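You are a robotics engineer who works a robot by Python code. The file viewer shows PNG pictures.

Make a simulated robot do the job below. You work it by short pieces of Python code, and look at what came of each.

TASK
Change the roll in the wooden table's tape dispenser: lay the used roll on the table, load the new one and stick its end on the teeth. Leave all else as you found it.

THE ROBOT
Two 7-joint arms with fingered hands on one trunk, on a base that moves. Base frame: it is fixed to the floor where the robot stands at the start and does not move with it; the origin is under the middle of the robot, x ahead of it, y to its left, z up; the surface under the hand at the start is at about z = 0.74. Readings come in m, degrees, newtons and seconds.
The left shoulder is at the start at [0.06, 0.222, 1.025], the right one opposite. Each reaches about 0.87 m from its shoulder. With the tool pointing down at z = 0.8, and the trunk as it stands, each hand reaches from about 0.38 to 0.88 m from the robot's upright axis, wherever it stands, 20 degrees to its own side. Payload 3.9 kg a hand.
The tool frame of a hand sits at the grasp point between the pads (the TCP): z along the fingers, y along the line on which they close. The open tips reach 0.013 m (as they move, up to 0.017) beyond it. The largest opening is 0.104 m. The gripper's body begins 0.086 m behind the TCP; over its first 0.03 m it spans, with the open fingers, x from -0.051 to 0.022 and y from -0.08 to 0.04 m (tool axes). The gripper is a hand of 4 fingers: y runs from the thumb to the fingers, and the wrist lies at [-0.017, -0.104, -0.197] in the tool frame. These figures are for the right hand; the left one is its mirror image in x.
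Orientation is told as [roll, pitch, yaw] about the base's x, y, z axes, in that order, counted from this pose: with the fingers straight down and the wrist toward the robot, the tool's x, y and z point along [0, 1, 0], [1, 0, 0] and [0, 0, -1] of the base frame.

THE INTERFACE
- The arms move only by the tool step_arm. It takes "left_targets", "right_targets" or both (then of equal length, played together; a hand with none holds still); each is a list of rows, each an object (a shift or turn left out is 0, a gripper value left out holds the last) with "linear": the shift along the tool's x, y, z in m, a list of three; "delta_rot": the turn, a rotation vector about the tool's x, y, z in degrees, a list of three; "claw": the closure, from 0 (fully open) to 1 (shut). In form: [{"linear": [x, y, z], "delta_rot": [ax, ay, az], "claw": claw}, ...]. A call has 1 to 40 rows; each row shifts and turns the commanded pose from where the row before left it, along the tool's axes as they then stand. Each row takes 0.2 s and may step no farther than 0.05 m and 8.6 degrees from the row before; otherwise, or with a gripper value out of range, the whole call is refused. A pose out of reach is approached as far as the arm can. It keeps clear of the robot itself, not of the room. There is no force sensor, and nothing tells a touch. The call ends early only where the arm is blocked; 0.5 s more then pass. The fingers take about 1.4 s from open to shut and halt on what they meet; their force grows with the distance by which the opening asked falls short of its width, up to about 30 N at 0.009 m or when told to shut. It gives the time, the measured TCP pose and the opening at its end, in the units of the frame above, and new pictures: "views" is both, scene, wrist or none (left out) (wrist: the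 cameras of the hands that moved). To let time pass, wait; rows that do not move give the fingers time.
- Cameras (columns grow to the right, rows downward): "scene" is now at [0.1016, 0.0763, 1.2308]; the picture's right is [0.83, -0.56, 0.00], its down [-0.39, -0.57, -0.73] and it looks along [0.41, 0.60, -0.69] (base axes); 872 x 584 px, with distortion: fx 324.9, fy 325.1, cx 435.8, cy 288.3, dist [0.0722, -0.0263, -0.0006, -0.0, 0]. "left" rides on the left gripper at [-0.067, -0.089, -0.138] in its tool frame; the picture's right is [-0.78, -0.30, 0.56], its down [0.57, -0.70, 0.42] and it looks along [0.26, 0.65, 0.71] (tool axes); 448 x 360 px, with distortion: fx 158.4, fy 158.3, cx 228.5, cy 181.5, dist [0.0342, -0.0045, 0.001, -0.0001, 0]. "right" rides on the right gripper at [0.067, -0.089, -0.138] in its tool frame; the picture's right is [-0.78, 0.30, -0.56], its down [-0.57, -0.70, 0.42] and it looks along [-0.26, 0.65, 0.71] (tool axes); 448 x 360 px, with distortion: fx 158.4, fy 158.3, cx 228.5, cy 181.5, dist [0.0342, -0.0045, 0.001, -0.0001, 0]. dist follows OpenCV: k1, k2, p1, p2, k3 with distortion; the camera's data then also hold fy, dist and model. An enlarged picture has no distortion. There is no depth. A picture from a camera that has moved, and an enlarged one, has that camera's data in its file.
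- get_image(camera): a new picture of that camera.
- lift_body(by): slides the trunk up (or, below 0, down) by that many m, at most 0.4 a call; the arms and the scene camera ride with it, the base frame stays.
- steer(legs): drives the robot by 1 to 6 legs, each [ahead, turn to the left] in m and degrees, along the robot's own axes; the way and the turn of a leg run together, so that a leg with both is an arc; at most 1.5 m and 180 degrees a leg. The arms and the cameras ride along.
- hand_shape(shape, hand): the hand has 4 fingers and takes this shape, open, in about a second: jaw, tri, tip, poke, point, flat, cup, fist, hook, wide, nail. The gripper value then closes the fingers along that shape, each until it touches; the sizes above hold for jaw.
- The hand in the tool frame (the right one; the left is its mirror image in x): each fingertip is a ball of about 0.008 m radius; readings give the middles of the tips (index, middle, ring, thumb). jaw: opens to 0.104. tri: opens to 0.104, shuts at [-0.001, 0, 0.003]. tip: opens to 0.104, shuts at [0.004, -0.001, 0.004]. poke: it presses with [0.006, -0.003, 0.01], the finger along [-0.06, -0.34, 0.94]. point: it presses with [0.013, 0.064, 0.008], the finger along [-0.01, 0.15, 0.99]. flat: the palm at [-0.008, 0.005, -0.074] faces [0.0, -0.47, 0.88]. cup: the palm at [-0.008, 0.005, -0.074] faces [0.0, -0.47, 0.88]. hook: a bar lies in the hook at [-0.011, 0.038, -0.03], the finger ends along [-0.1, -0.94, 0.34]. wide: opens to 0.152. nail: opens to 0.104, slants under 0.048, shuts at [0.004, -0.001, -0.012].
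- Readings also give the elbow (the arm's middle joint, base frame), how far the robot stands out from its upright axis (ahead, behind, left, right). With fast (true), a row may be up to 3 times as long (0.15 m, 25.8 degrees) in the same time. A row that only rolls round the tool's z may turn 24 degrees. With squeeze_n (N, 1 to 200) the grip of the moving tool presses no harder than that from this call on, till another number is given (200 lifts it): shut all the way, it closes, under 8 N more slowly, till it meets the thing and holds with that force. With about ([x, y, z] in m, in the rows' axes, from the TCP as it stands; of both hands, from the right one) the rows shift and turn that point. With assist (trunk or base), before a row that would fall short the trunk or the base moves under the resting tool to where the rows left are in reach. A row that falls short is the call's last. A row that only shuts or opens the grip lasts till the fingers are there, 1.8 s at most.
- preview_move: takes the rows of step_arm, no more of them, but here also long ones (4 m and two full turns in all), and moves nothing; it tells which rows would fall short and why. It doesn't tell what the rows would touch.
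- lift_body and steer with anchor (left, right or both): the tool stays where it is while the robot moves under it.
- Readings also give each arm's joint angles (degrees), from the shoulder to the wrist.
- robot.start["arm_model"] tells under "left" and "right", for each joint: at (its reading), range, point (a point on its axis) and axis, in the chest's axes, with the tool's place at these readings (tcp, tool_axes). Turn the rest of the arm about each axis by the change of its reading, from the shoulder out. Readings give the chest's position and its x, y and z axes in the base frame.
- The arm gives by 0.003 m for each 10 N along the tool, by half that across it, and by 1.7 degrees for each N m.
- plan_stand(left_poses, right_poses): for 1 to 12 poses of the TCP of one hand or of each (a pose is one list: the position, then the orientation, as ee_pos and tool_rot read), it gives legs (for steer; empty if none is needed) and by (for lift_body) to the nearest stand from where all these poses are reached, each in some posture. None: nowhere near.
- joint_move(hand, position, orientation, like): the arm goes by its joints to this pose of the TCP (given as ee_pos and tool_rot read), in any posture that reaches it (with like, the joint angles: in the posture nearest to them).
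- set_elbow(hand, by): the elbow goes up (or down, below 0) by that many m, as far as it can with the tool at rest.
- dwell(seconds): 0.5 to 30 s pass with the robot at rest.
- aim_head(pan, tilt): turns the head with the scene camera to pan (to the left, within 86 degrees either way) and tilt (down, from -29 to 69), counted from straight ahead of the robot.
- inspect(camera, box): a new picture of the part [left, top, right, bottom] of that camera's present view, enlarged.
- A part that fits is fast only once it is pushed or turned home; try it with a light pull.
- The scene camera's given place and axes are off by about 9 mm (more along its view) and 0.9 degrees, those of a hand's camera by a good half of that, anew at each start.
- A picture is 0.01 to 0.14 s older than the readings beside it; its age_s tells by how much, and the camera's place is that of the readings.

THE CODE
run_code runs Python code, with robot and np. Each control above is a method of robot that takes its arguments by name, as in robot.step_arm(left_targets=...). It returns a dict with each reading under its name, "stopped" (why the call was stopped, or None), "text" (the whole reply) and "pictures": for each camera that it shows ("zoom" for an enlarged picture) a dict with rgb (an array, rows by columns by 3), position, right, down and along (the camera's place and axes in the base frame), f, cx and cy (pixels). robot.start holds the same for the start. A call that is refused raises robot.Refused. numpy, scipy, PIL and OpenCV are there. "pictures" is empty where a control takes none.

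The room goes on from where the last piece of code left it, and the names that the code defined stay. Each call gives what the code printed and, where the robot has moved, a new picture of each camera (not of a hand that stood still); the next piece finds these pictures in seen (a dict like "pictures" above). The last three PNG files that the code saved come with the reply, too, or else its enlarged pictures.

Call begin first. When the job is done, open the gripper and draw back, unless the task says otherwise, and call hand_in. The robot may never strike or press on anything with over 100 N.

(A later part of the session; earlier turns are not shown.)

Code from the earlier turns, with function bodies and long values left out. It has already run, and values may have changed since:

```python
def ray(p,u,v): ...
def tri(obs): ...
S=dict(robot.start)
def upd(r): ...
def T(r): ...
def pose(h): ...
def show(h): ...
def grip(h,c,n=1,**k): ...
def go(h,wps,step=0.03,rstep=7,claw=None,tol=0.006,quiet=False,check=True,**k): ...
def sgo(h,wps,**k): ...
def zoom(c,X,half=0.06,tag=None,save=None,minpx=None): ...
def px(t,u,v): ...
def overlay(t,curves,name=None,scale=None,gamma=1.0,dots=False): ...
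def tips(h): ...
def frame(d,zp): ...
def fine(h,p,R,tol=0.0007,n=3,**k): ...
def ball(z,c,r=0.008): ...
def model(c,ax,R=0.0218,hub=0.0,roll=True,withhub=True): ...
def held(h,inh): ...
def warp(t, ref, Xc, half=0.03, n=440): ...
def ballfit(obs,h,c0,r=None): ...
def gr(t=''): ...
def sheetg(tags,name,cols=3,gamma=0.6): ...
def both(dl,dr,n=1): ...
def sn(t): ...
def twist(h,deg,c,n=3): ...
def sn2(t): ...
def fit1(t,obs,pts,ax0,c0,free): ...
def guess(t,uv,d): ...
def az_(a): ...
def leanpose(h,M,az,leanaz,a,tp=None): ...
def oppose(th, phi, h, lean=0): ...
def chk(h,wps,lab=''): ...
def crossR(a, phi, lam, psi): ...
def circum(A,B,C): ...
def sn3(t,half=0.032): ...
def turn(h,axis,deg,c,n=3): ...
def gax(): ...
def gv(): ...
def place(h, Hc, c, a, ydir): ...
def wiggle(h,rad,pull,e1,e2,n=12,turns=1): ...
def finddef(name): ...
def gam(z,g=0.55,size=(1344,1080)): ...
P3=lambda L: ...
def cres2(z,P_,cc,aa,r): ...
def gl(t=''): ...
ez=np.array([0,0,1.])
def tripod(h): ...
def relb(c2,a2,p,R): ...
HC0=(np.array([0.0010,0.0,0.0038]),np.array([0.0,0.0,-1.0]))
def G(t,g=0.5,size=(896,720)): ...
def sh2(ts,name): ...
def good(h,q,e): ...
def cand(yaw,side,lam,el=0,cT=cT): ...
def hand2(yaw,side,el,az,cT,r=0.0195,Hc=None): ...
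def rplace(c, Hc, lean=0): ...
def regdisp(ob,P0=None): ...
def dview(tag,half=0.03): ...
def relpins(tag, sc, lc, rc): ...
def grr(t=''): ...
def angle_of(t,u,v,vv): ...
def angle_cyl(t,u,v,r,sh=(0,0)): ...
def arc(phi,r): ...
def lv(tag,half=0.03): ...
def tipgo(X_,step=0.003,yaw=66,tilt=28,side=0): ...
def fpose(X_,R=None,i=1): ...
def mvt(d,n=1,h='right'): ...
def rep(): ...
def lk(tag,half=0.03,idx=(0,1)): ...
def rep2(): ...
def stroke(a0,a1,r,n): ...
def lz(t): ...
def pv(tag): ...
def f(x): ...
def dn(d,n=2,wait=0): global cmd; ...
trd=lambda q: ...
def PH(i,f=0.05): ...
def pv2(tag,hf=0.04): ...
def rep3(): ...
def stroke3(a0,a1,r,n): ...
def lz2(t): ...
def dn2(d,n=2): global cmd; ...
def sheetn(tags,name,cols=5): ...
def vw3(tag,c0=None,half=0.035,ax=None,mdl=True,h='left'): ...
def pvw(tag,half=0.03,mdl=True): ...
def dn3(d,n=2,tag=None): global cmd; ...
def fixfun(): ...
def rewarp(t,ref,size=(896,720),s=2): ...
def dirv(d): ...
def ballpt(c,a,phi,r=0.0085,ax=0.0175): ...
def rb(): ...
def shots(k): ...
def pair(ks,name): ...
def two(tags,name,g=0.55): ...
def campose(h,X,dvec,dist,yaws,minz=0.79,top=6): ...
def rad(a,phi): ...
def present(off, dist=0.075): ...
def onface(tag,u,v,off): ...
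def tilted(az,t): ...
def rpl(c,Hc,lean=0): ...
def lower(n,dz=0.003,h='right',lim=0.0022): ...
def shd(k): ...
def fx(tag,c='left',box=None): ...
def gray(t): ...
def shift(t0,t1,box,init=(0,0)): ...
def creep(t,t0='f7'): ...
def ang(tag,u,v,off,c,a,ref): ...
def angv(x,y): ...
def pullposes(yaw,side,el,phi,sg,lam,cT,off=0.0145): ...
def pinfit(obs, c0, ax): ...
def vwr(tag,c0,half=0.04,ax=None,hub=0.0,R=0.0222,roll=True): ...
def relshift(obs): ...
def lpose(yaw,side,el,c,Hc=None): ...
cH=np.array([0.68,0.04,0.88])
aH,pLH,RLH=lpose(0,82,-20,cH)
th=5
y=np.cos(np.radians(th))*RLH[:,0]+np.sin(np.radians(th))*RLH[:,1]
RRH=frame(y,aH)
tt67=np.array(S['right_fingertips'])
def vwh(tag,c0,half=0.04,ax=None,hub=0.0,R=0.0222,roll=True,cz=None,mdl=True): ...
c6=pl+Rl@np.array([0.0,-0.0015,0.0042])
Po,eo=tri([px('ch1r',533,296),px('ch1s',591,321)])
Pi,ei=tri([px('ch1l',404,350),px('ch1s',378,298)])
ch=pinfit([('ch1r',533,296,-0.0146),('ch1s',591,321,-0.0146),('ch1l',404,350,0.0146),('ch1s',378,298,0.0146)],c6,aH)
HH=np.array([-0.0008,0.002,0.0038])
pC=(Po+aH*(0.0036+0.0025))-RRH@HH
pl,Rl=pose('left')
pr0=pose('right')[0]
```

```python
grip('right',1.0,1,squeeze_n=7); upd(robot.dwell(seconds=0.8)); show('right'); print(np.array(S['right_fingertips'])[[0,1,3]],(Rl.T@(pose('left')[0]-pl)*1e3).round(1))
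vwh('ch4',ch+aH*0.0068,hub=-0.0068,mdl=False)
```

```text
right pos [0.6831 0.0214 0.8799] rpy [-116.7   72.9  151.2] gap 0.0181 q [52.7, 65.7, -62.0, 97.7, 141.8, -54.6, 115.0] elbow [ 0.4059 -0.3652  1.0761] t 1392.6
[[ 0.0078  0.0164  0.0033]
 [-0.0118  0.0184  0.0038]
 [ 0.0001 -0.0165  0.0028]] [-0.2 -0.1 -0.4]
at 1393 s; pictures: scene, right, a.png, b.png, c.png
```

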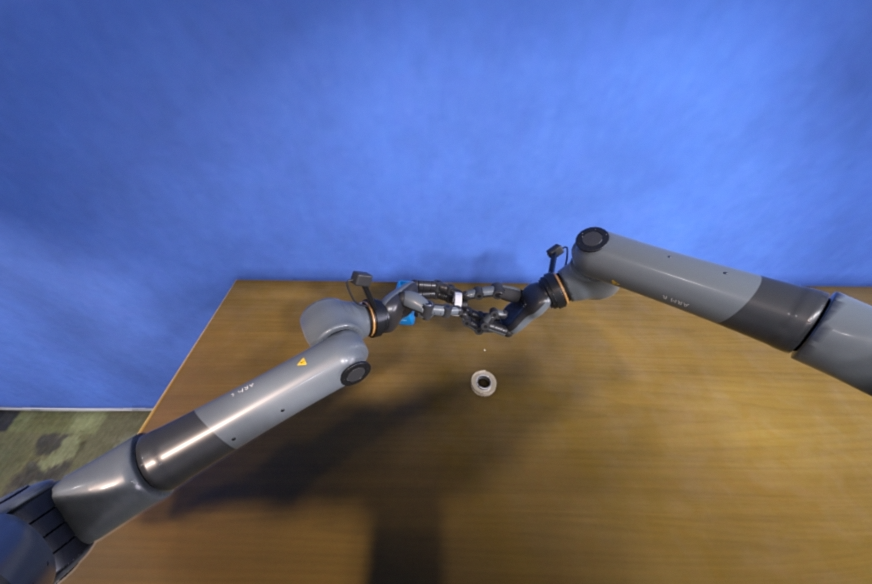

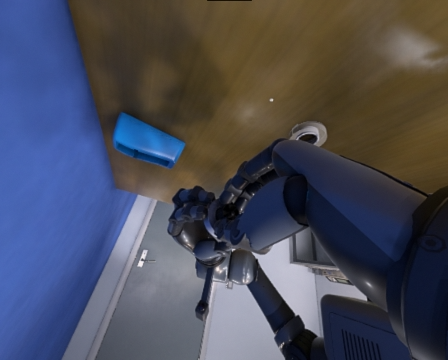

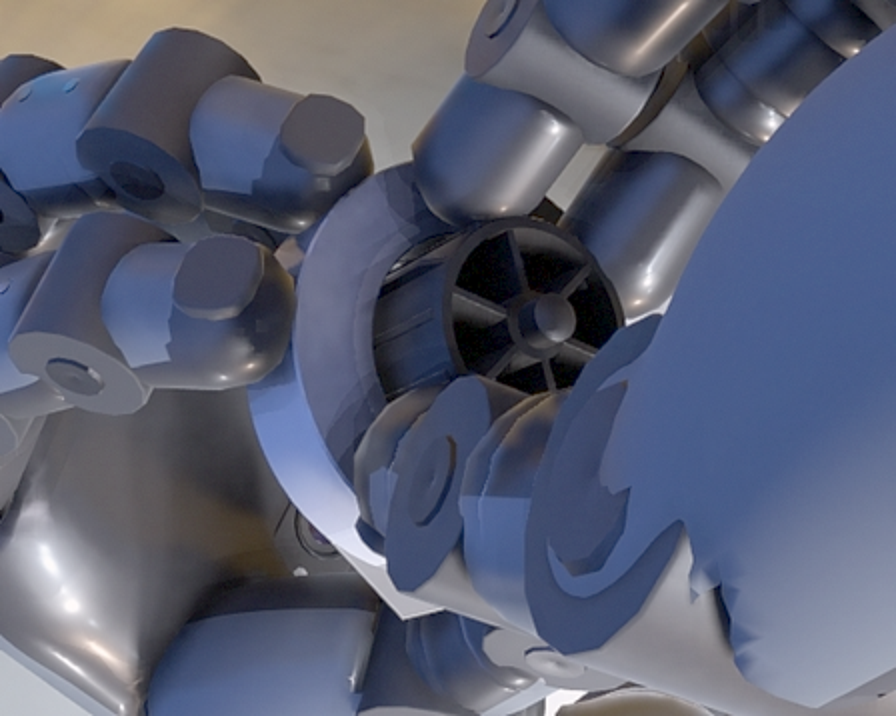

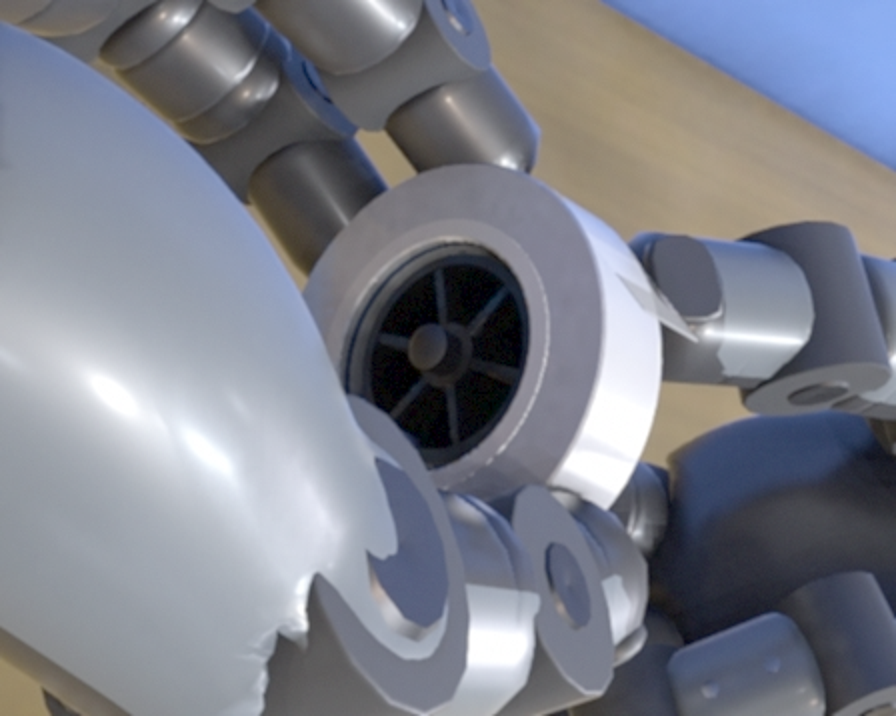

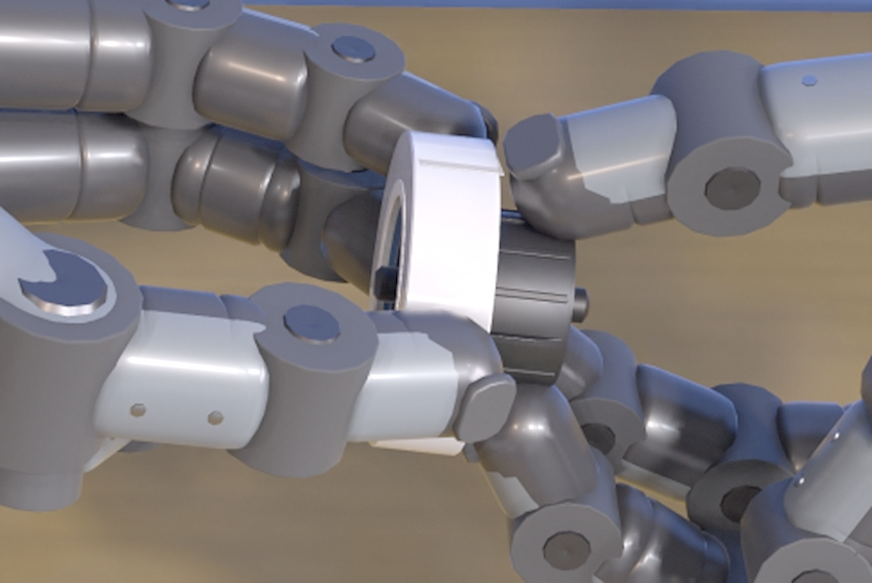

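```python
pIn,RIn=pose('right'); plIn,RlIn=pose('left')
mvt(-aH*0.004,4); show('right'); print(np.array(S['right_fingertips'])[[0,1,3]],(Rl.T@(pose('left')[0]-pl)*1e3).round(1))
vwh('ch5',ch+aH*0.0068,hub=-0.0068,mdl=False)
```

```text
right pos [0.6832 0.0183 0.8793] rpy [-116.7   72.9  151.2] gap 0.0181 q [52.5, 65.9, -61.9, 97.5, 141.9, -55.0, 114.6] elbow [ 0.4016 -0.3628  1.0788] t 1393.9
[[ 0.0078  0.0164  0.0033]
 [-0.0118  0.0184  0.0038]
 [ 0.0001 -0.0165  0.0028]] [-0.3 -0.1  0.2]
at 1394 s; pictures: scene, a.png, b.png, c.png
```

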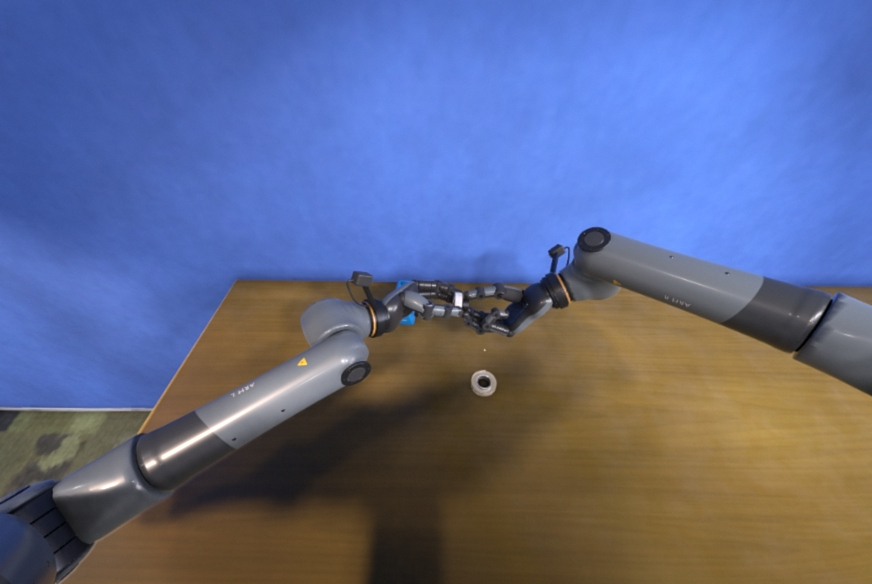

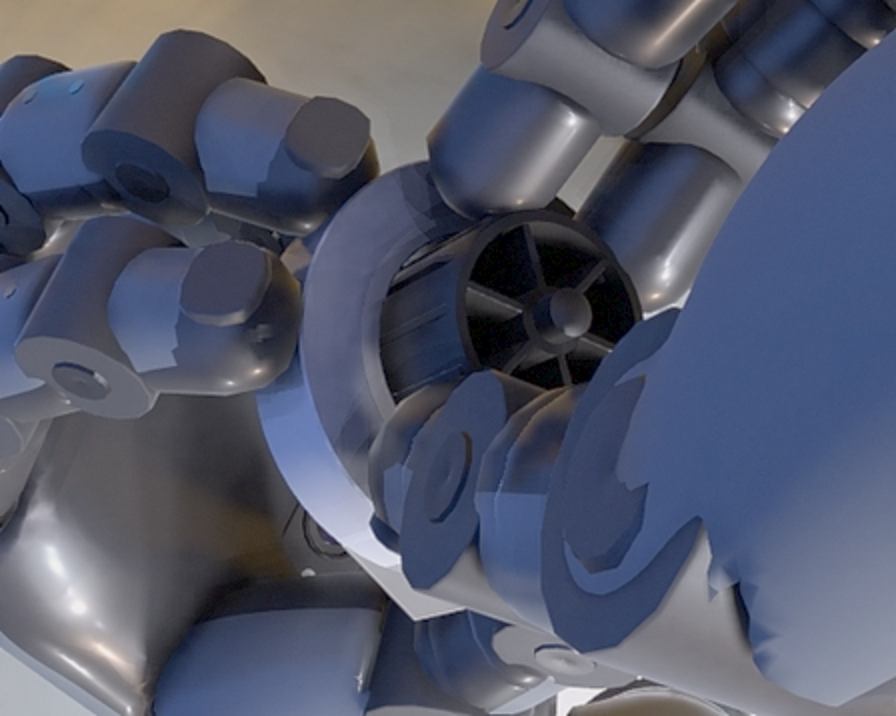

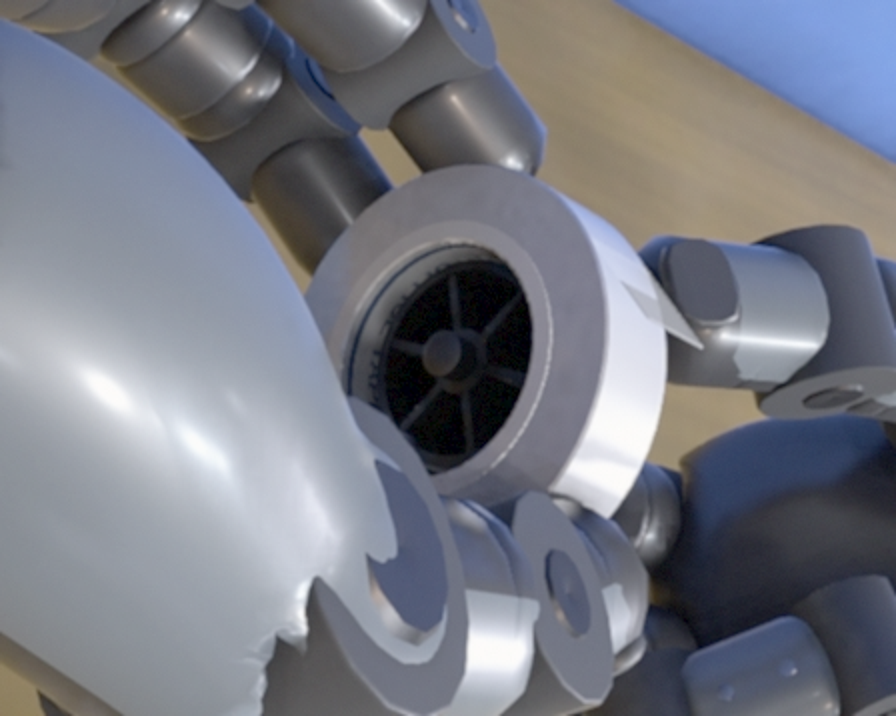

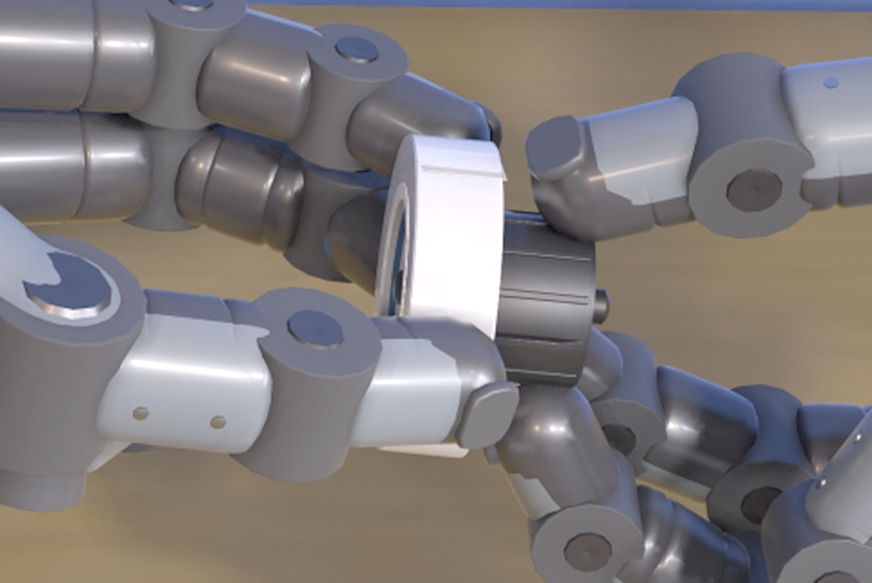

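```python
grip('right',0.77,1); upd(robot.dwell(seconds=0.5)); print(np.array(S['right_fingertips'])[[0,1,3]])
zoom('scene',ch,0.04,'rg0',minpx=18)
upd(robot.step_arm(right_targets=[{'linear':[0,0,0.001],'delta_rot':[-1.5,0,0]}]*2)); print((Rl.T@(pose('left')[0]-pl)*1e3).round(1))
mvt(aH*0.001,1); print((Rl.T@(pose('left')[0]-pl)*1e3).round(1))
zoom('scene',ch,0.04,'rg1',minpx=18)
grip('right',1.0,1,squeeze_n=7); upd(robot.dwell(seconds=0.8)); show('right'); print(np.array(S['right_fingertips'])[[0,1,3]],(Rl.T@(pose('left')[0]-pl)*1e3).round(1))
zoom('scene',ch,0.04,'rg2',minpx=18); zoom('right',ch,0.04,'rg3'); two(['rg0','rg1','rg2','rg3'],'a.png',0.6)
```

```text
[[ 0.009   0.0205  0.0038]
 [-0.011   0.0196  0.0042]
 [ 0.0003 -0.0209  0.0027]]
[-0.1 -0.1  0.1]
[-0.1 -0.1 -0. ]
right pos [0.6847 0.0202 0.8788] rpy [-107.7   74.   160.8] gap 0.0163 q [54.6, 65.9, -63.3, 98.1, 139.5, -55.4, 117.3] elbow [ 0.4073 -0.3637  1.0836] t 1399.2
[[ 0.0079  0.0157  0.0036]
 [-0.011   0.0173  0.0048]
 [ 0.0005 -0.0168  0.0025]] [0.1 0.1 0. ]
at 1399 s; pictures: scene, right, a.png
```

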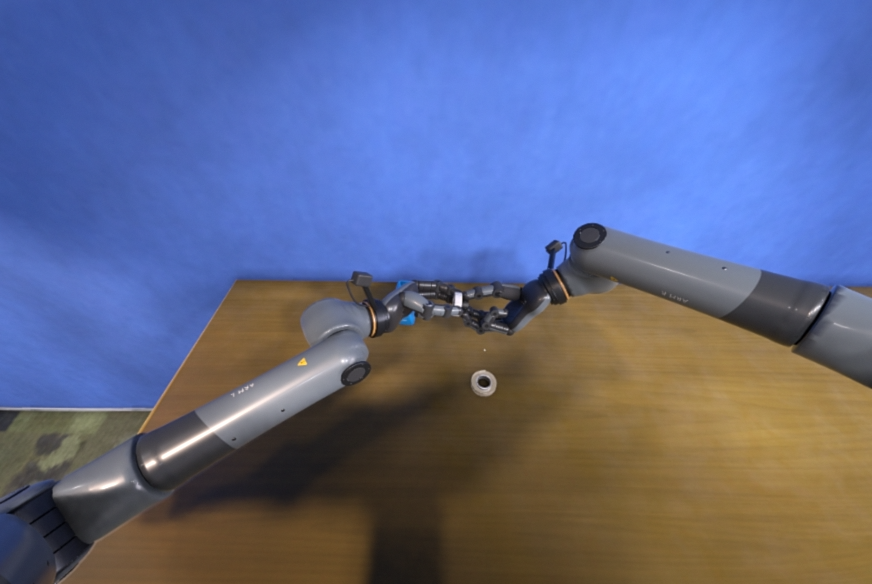

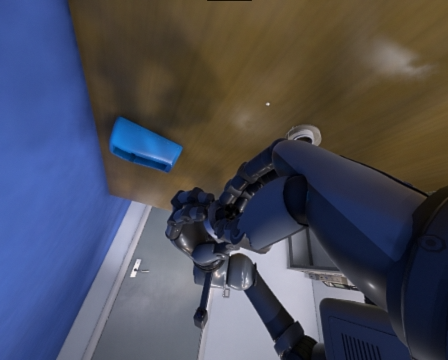

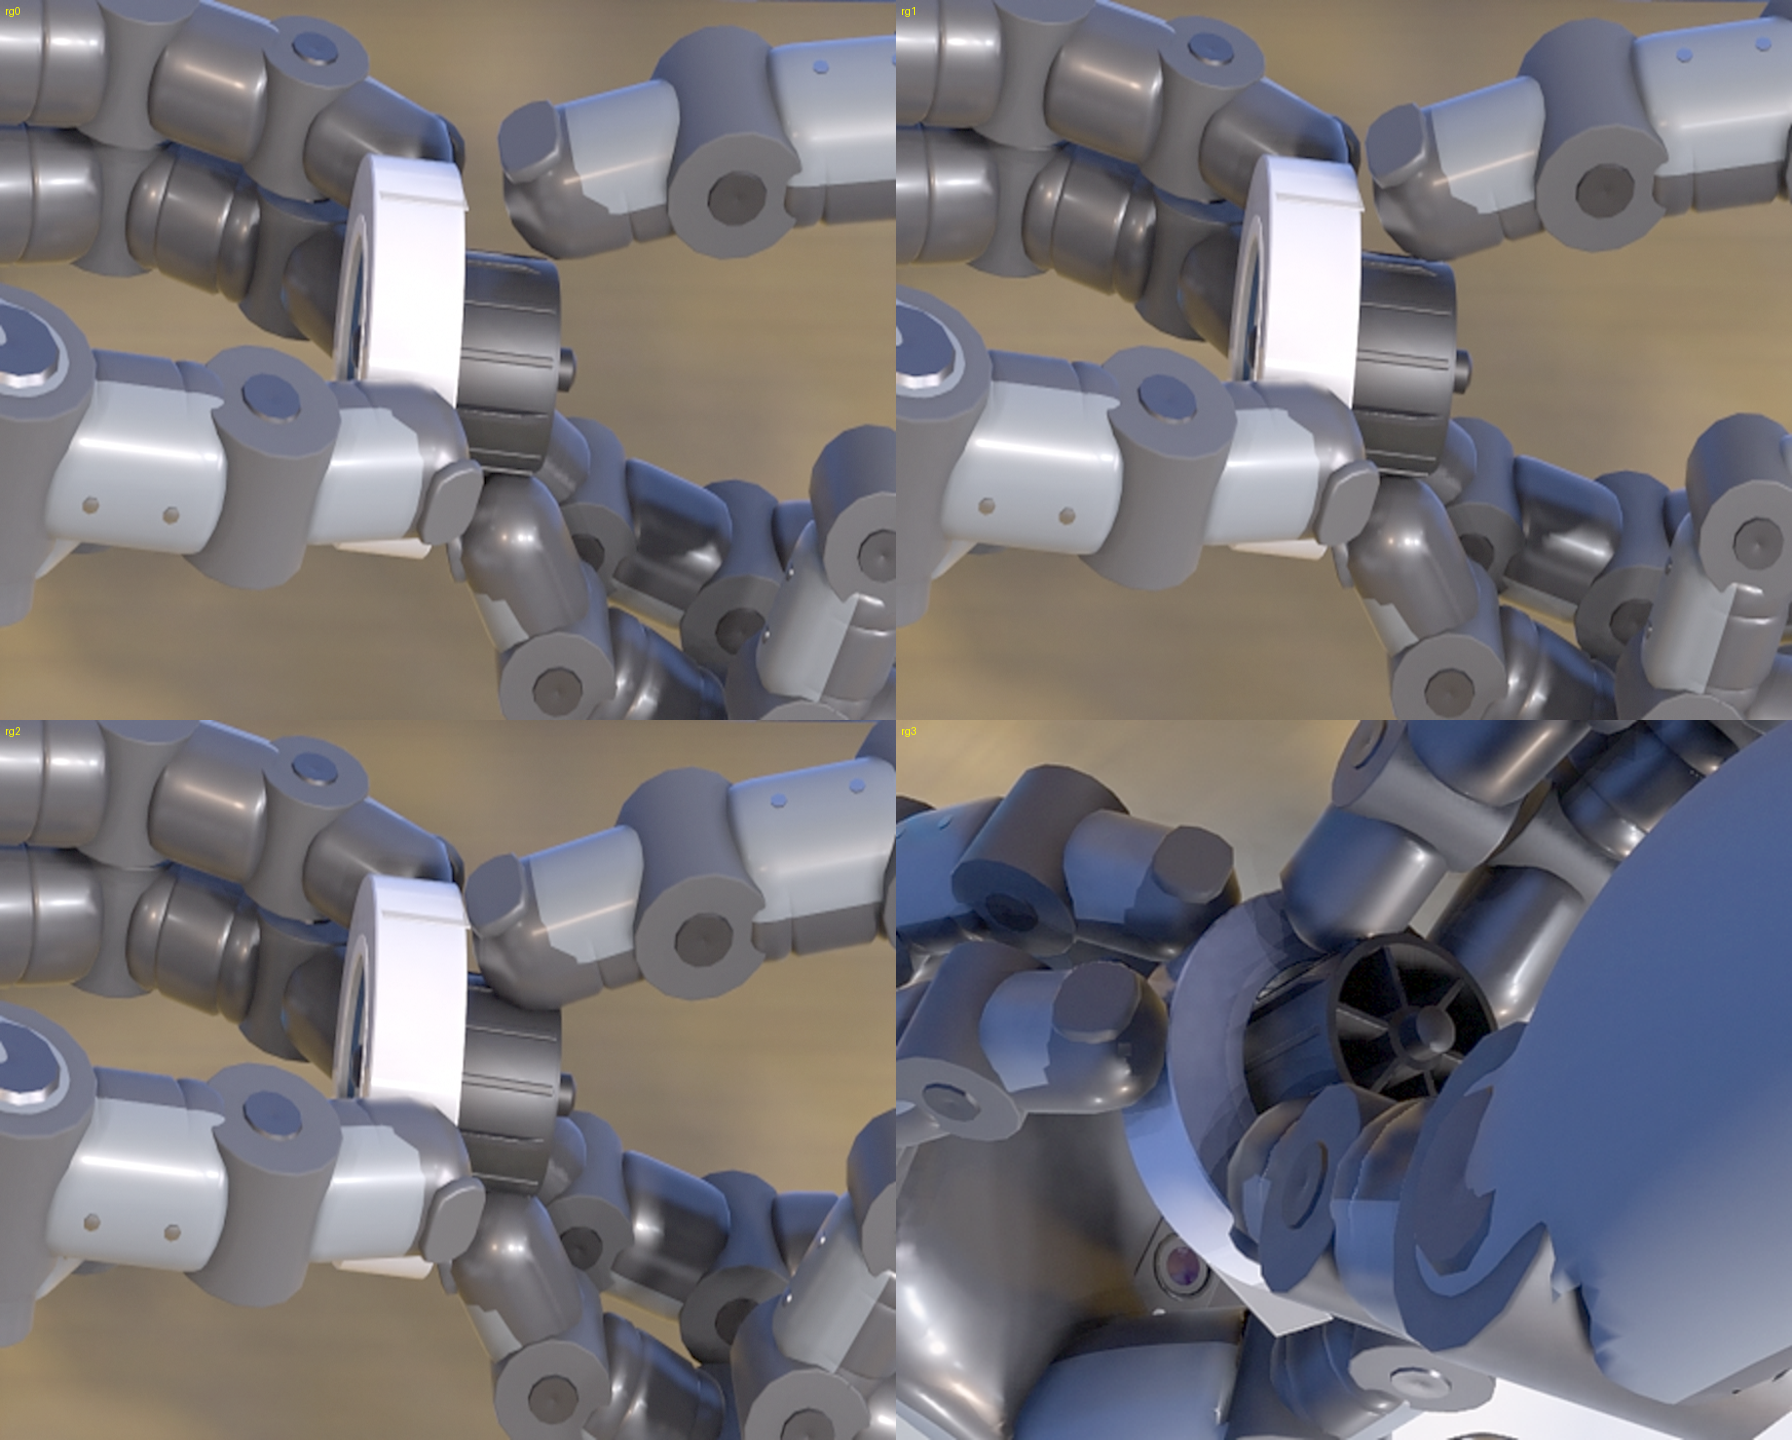

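```python
pIn,RIn=pose('right'); plIn,RlIn=pose('left'); aI=RIn[:,2].copy(); print(aI,aH)
mvt(-aI*0.005,5); print(np.array(S['right_fingertips'])[[0,1,3]].tolist(),(Rl.T@(pose('left')[0]-pl)*1e3).round(1)); zoom('scene',ch,0.04,'ex0',minpx=18)
mvt(-aI*0.005,5); print(np.array(S['right_fingertips'])[[0,1,3]].tolist(),(Rl.T@(pose('left')[0]-pl)*1e3).round(1)); show('right')
zoom('scene',ch,0.04,'ex1s',minpx=18); zoom('right',ch,0.04,'ex1r'); zoom('left',ch,0.04,'ex1l'); two(['ex0','ex1s','ex1r','ex1l'],'a.png',0.55)
```

```text
[0.0373 0.9958 0.0838] [0.0476 0.9903 0.1308]
[[0.0079, 0.0157, 0.0036], [-0.011, 0.0173, 0.0048], [0.0005, -0.0168, 0.0025]] [-0.1 -0.  -0.1]
[[0.0079, 0.0157, 0.0036], [-0.011, 0.0173, 0.0048], [0.0005, -0.0168, 0.0025]] [ 0.   0.2 -0. ]
right pos [0.6823 0.0095 0.8783] rpy [-107.7   74.1  160.9] gap 0.0163 q [53.8, 66.9, -62.7, 97.9, 140.1, -56.4, 116.3] elbow [ 0.4024 -0.3653  1.0834] t 1402.2
at 1402 s; pictures: scene, right, a.png
```

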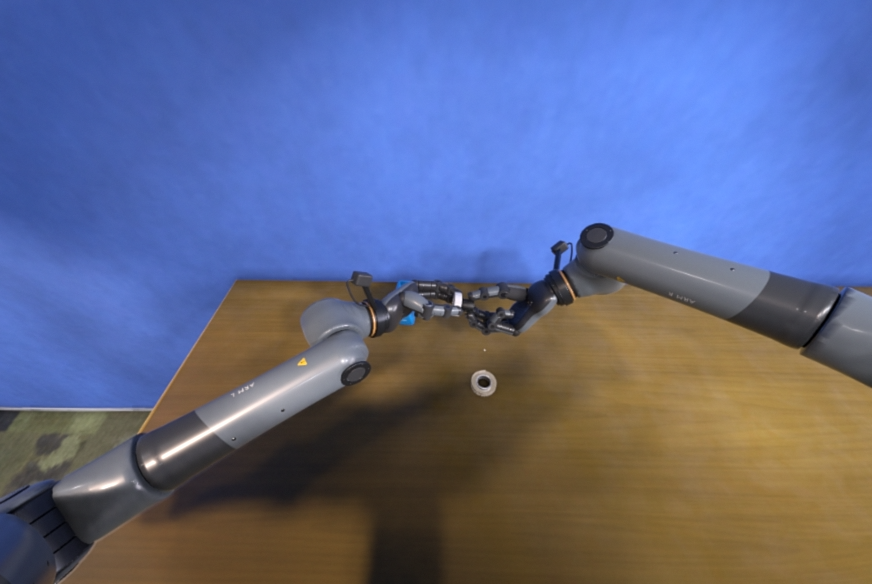

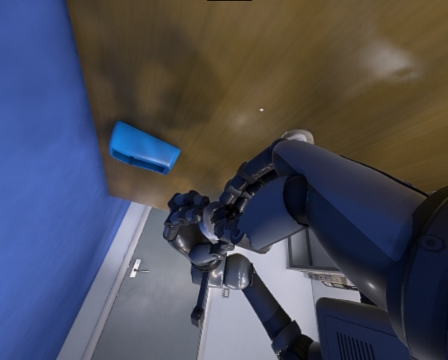

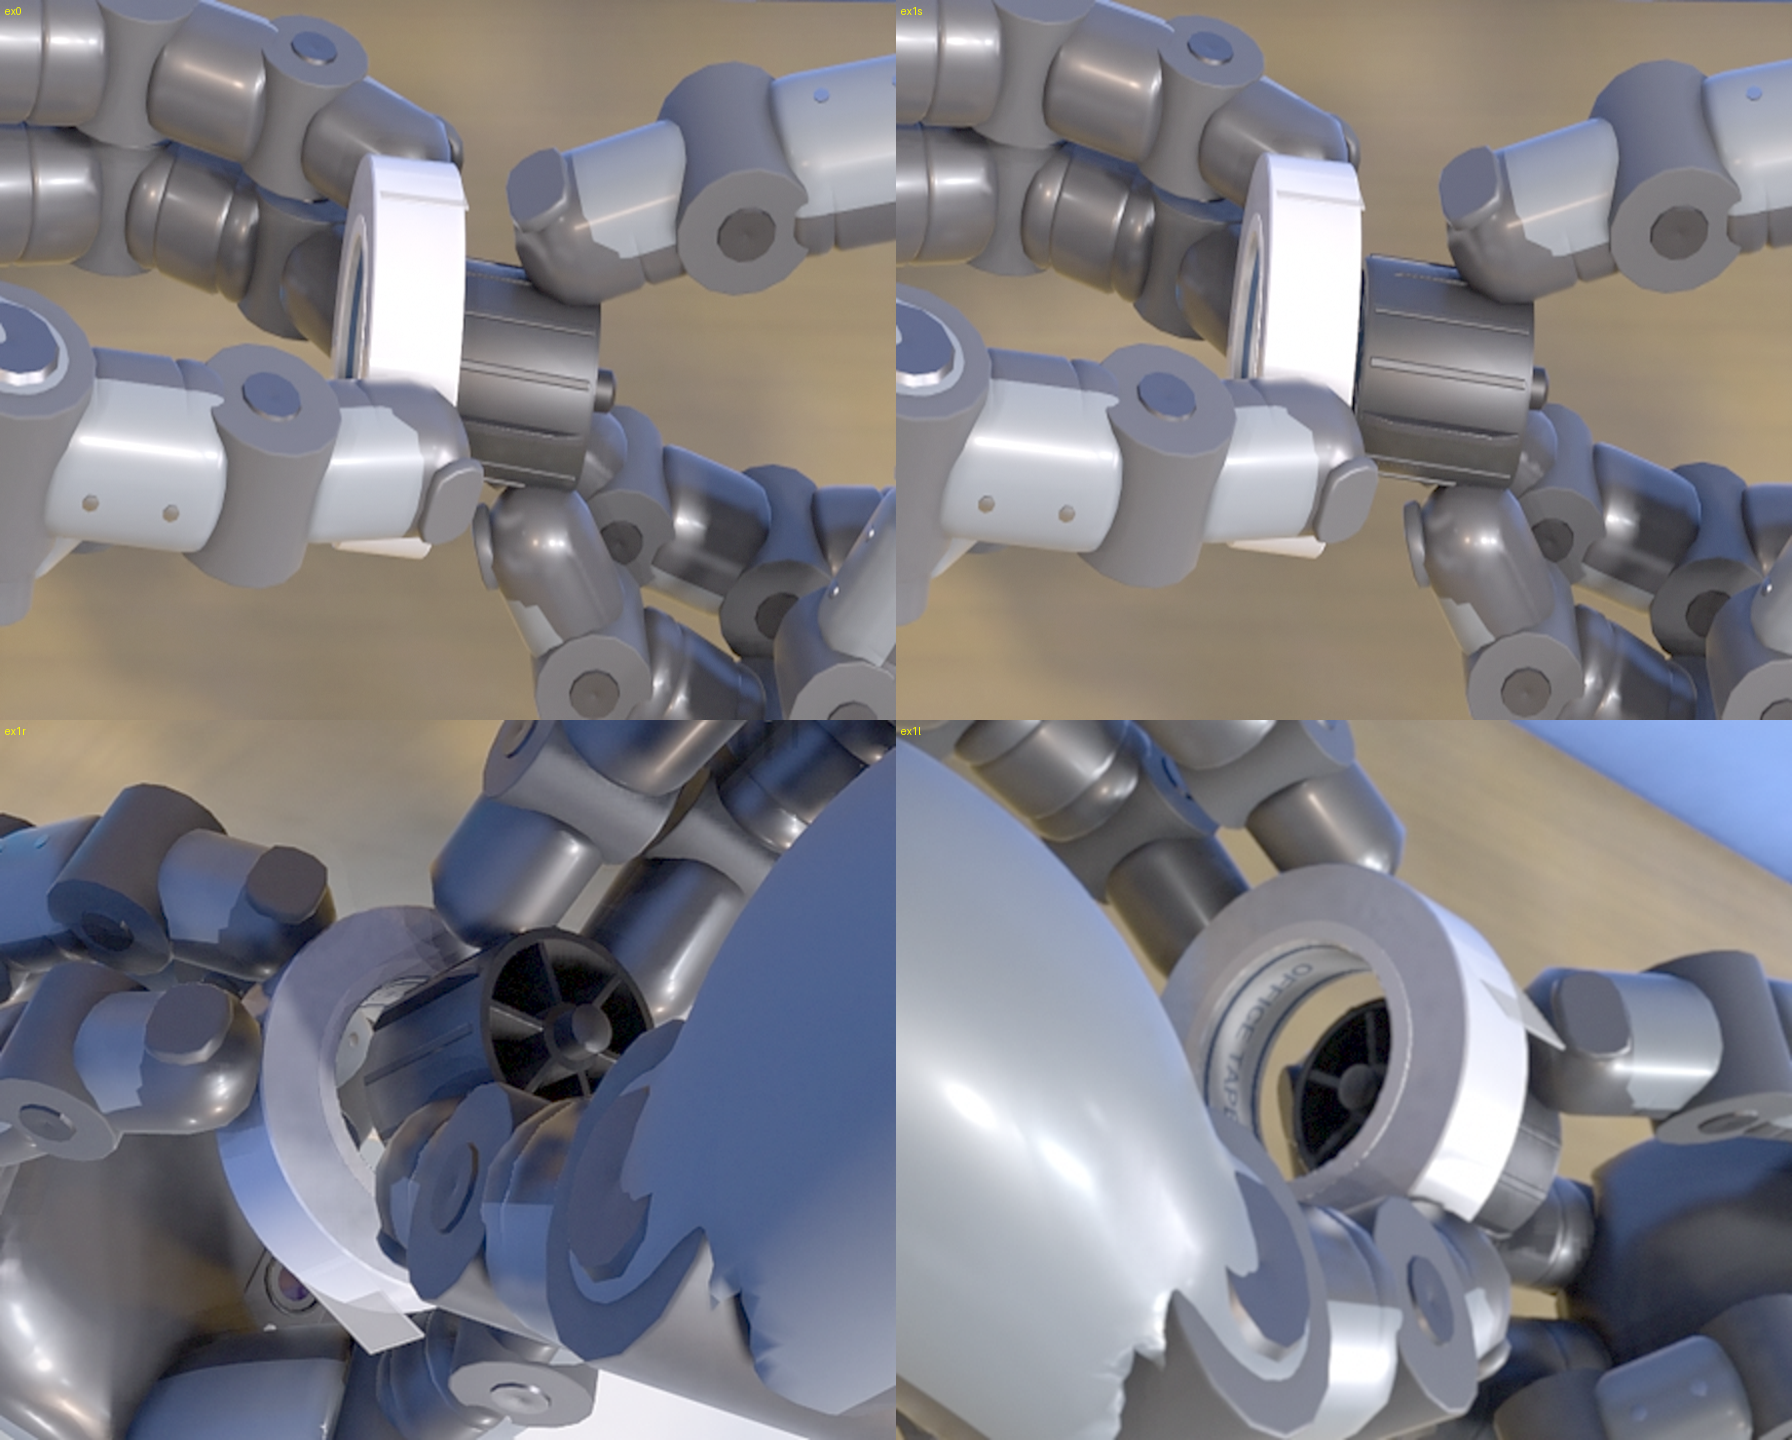

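```python
mvt(-aI*0.02,5); show('right')
pr,Rr=pose('right'); chh=pr+Rr@np.array([-0.001,0.002,0.011])
for c,nm in (('right','a.png'),('left','b.png'),('scene','c.png')):
    z=zoom(c,chh,0.03,'hb'+c[0],minpx=15); overlay(z,model(chh,aI,roll=False),nm,gamma=0.5)
```

```text
right pos [ 0.6822 -0.0094  0.8758] rpy [-107.7   74.1  160.8] gap 0.0168 q [52.4, 68.6, -61.6, 97.1, 141.2, -58.4, 114.2] elbow [ 0.3973 -0.3725  1.085 ] t 1403.7
at 1404 s; pictures: scene, right, a.png, b.png, c.png
```

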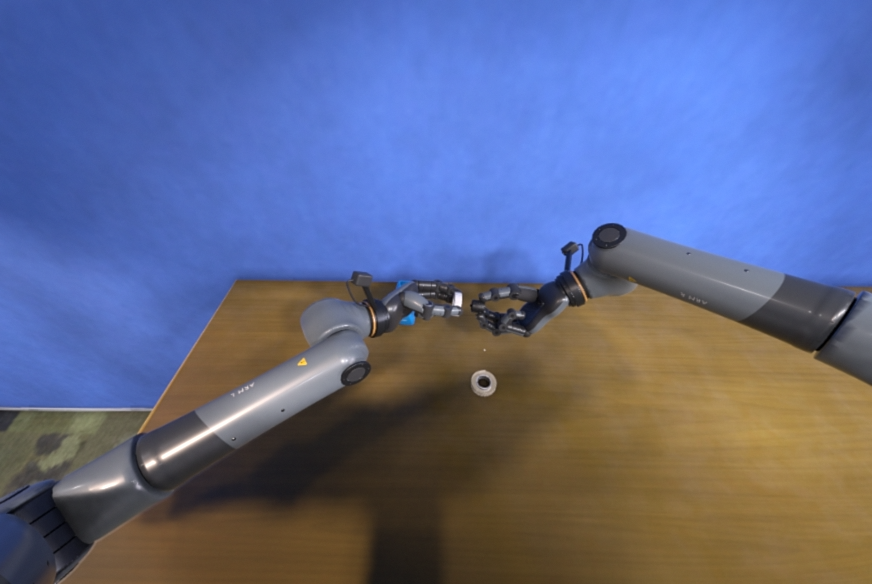

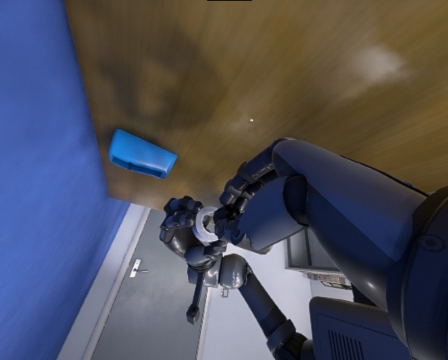

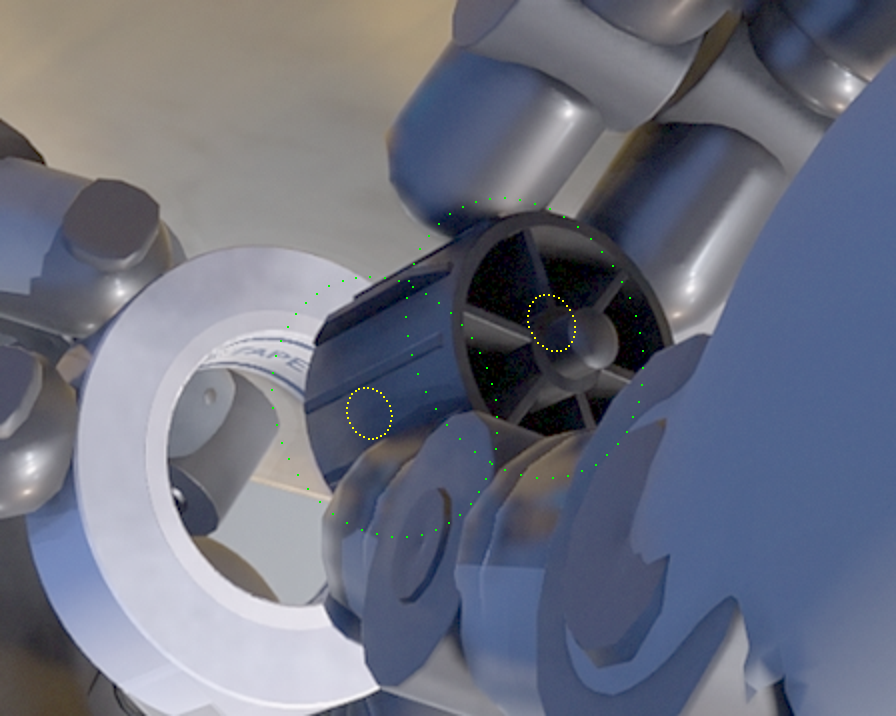

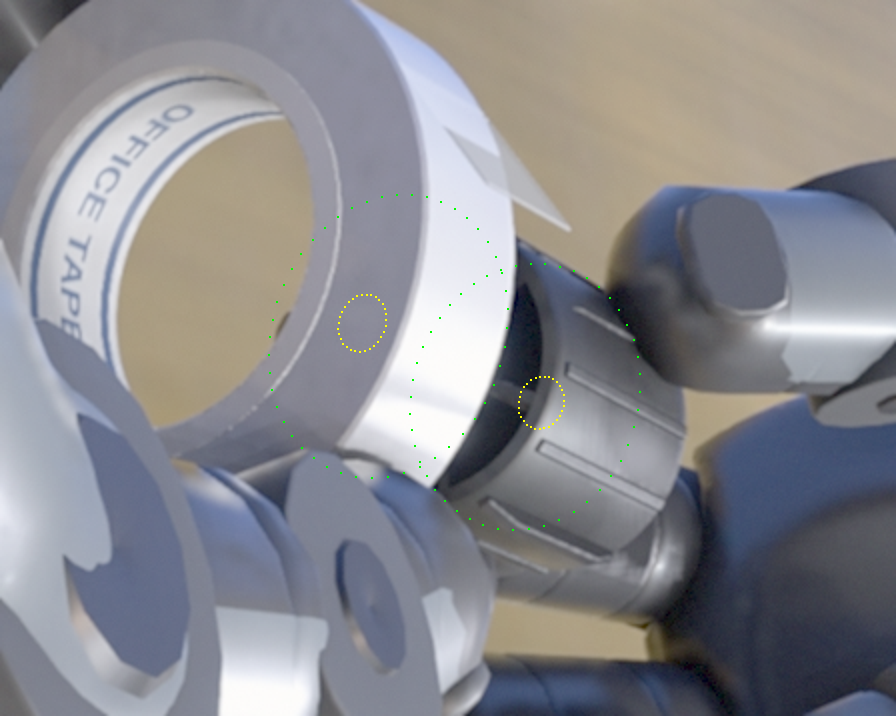

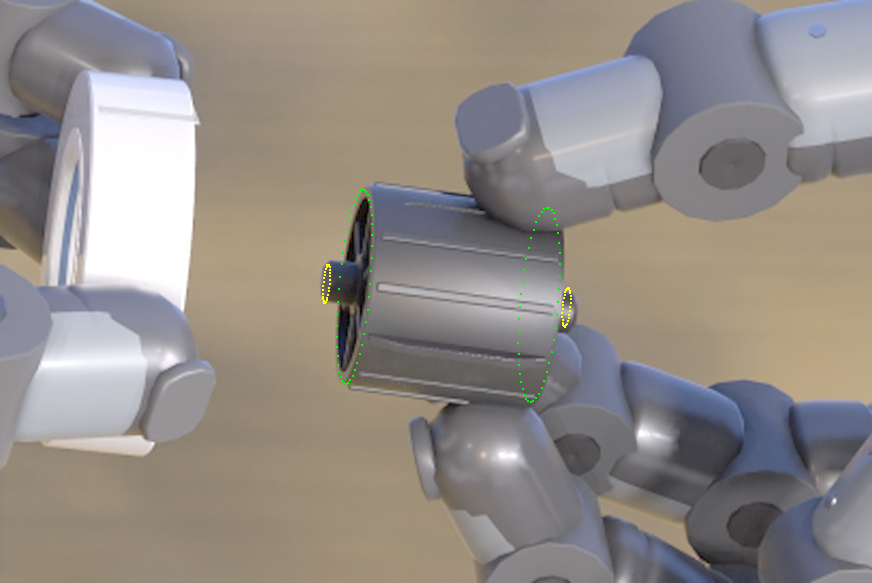

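```python
HHub=(Rr.T@(pinfit([('hbr',592,338,-0.0146),('hbs',572,308,-0.0146),('hbs',326,282,0.0146)],chh,aI)-pr),np.array([0,0,1.])); print(HHub)
pr,Rr=pose('right')
go('right',[(np.array([0.68,-0.16,0.90]),Rr)],step=0.015)
cN=np.array([0.595,-0.015,0.746])
z=zoom('scene',cN,0.035,'nr_s',minpx=15); overlay(z,model(cN,ez,0.0243,withhub=False),'a.png',gamma=0.8)
z=zoom('left',cN,0.035,'nr_l',minpx=15); overlay(z,model(cN,ez,0.0243,withhub=False),'b.png',gamma=0.7)
z=zoom('right',cN,0.035,'nr_r',minpx=15); overlay(z,model(cN,ez,0.0243,withhub=False),'c.png',gamma=0.7)
```

```text
res [1.51 0.61 0.9 ]
(array([-0.0033,  0.0011,  0.0107]), array([0., 0., 1.]))
right pos [ 0.6799 -0.1622  0.9004] rpy [-107.6   73.9  161. ] gap 0.0171 q [48.3, 79.1, -56.9, 85.0, 149.4, -77.5, 101.7] elbow [ 0.3554 -0.4003  1.109 ] t 1406.5
at 1407 s; pictures: scene, right, a.png, b.png, c.png
```

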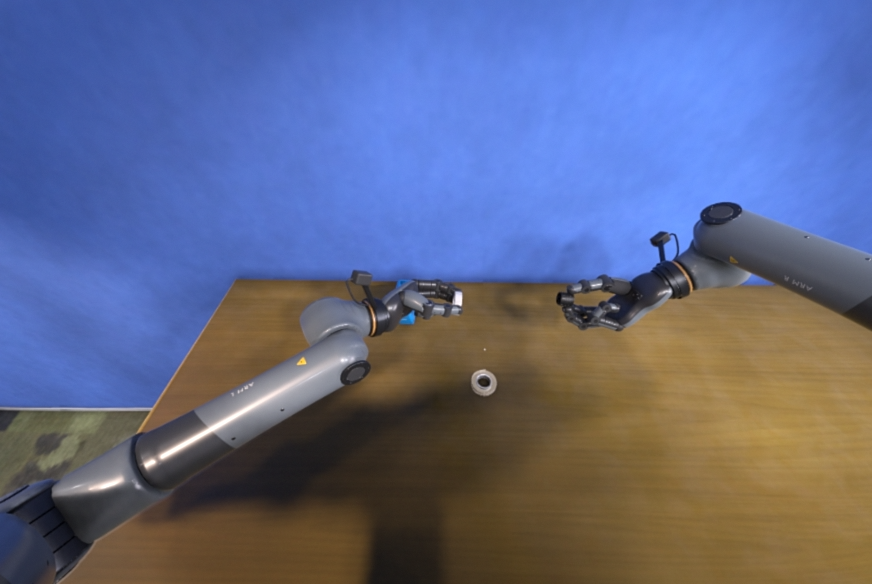

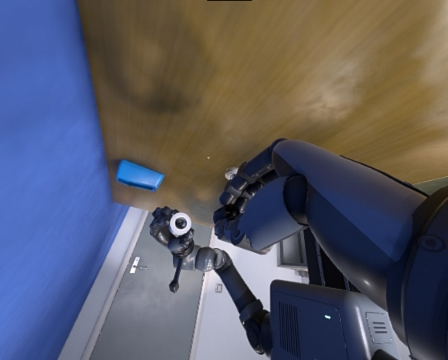

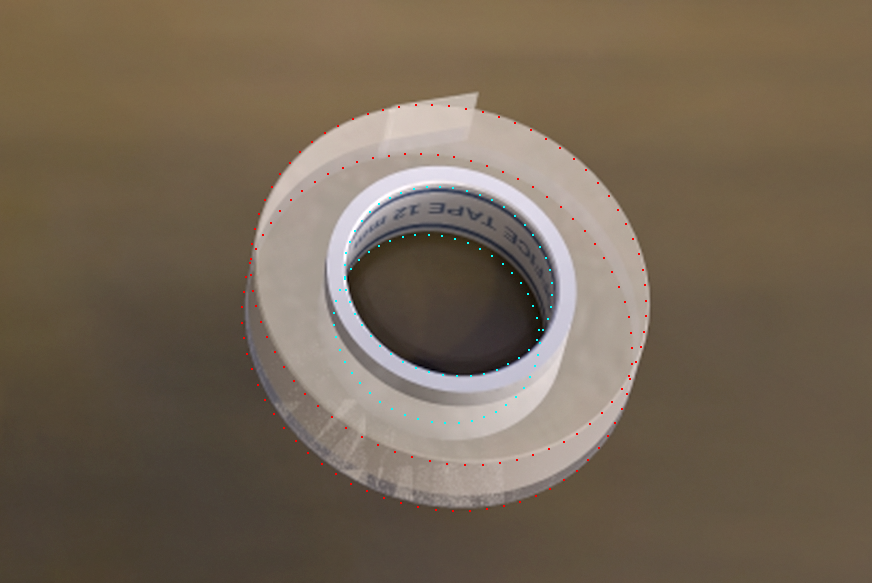

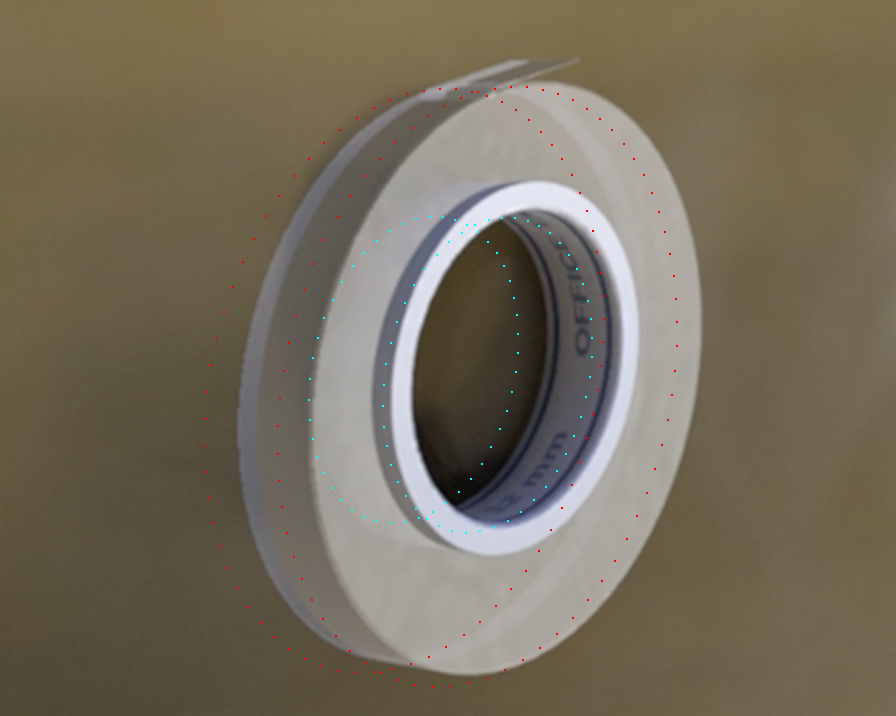

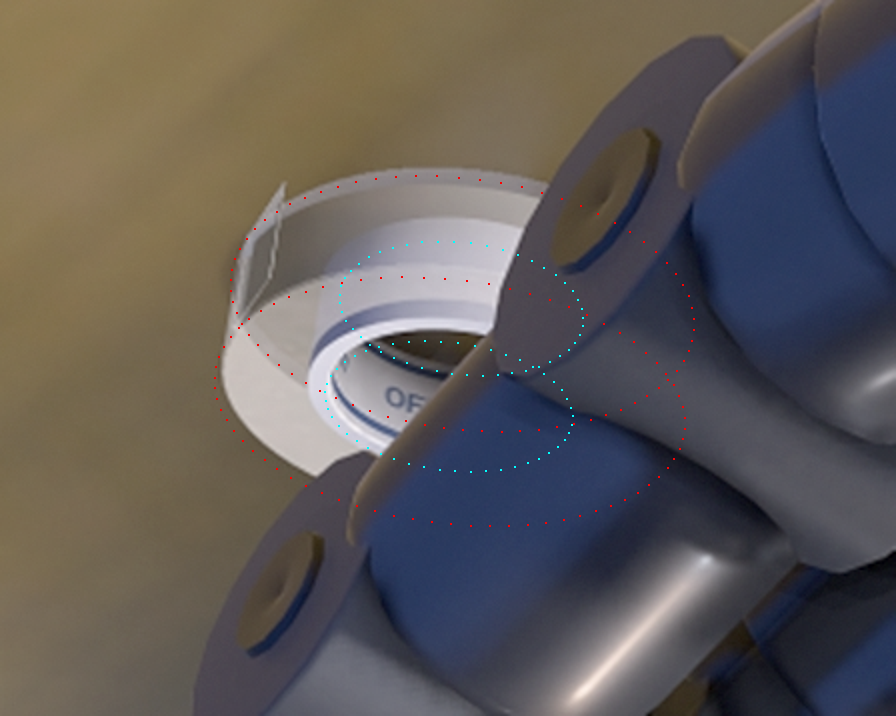

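```python
for uv in ((390,108),(478,93)):
    o,d=ray(*px('nr_s',*uv)); X=o+d*(0.752-o[2])/d[2]; q=X-cN; print(np.degrees(np.arctan2(q[1],q[0])).round(),np.hypot(q[0],q[1]).round(4))
pl,Rl=pose('left'); HU=(Rl.T@(ch+aH*0.0068-plIn),np.array([0,0,-1.])); print(HU)
for spot,yaw in (((0.60,0.22),-20),((0.58,0.25),-10),((0.62,0.30),-10)):
    pD,RD=place('left',HU,np.array([*spot,0.746]),ez,az_(yaw))
    chk('left',[(pD+[0,0,0.10],RD),(pD,RD)],str(spot))
for yaw in (28,20,0,-50,-90,-110):
    pD,RD=place('left',HC0,cN,ez,az_(yaw)); chk('left',[(np.array([0.6,0.2,0.85]),T([0,0,-20])),(pD+[0,0,0.08],RD),(pD,RD)],str(yaw))
```

```text
12.0 0.0242
-14.0 0.0268
(array([ 0.0019, -0.0002,  0.0039]), array([ 0.,  0., -1.]))
(0.6, 0.22) left [ 28.  69. -67. 130.  16. -54.  65.] err 0.0 elb [0.32 0.55 1.02] maxflex 142.0 min|q6| 29.0
(0.58, 0.25) left [ -7.  40. -33. 132.   7. -71.  38.] err 0.0001 elb [0.2  0.48 0.89] maxflex 143.0 min|q6| 31.0
(0.62, 0.3) left [ 20.  76. -57. 128.  19. -50.  68.] err 0.0 elb [0.29 0.57 1.04] maxflex 140.0 min|q6| 29.0
28 left [  59.   13.  -87.   99.   28. -105.  125.] err 0.0 elb [0.47 0.3  0.98] maxflex 141.0 min|q6| 29.0
20 left [  60.   16.  -88.  102.   25. -100.  120.] err 0.0001 elb [0.47 0.31 0.98] maxflex 141.0 min|q6| 29.0
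0 left [ 58.  23. -89. 108.  20. -88. 103.] err 0.0001 elb [0.47 0.35 0.99] maxflex 141.0 min|q6| 29.0
-50 left [ 52.  35. -81. 112.  28. -55.  49.] err 0.0 elb [0.45 0.41 0.98] maxflex 141.0 min|q6| 29.0
-90 left [ 58.  36. -76. 105.  72. -46. -13.] err 0.0 elb [0.47 0.41 1.01] maxflex 141.0 min|q6| 29.0
-110 left [ 61.  31. -73.  96.  91. -55. -44.] err 0.0001 elb [0.48 0.38 1.02] maxflex 141.0 min|q6| 29.0
at 1407 s; pictures: none, as the robot has not moved
```

```python
spot=np.array([0.67,0.34,0.746])
pD,RD=place('left',HU,spot,ez,az_(-15))
wp=[(np.array([0.69,0.18,0.86]),T([-45,10,-10])),(pD+[0.01,0,0.06],RD),(pD+[0,0,0.02],RD)]
chk('left',wp)
sgo('left',wp,step=0.02,rstep=5); fine('left',pD+[0,0,0.02],RD)
c,axx=held('left',HU)
for cn,nm in (('left','a.png'),('scene','b.png')):
    z=zoom(cn,c-[0,0,0.008],0.05,'ul'+cn[0],minpx=15); overlay(z,model(c,axx,0.0222,withhub=False),nm,gamma=0.7)
```

```text
left [ 22.  77. -50. 121.  36. -44.  49.] err 0.0 elb [0.29 0.57 1.05] maxflex 123.0 min|q6| 28.0
left pos [0.67   0.339  0.7717] rpy [  0.    0.1 -15.1] gap 0.0348 q [32.1, 82.2, -62.1, 121.6, 35.5, -39.4, 55.8] elbow [0.3088 0.5771 1.0817] t 1412.2
left pos [0.6712 0.3385 0.769 ] rpy [  0.    0.1 -15.1] gap 0.035 q [32.0, 81.9, -62.1, 121.4, 35.3, -39.3, 55.8] elbow [0.3098 0.5764 1.0841] t 1414.3
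at 1414 s; pictures: scene, left, a.png, b.png
```

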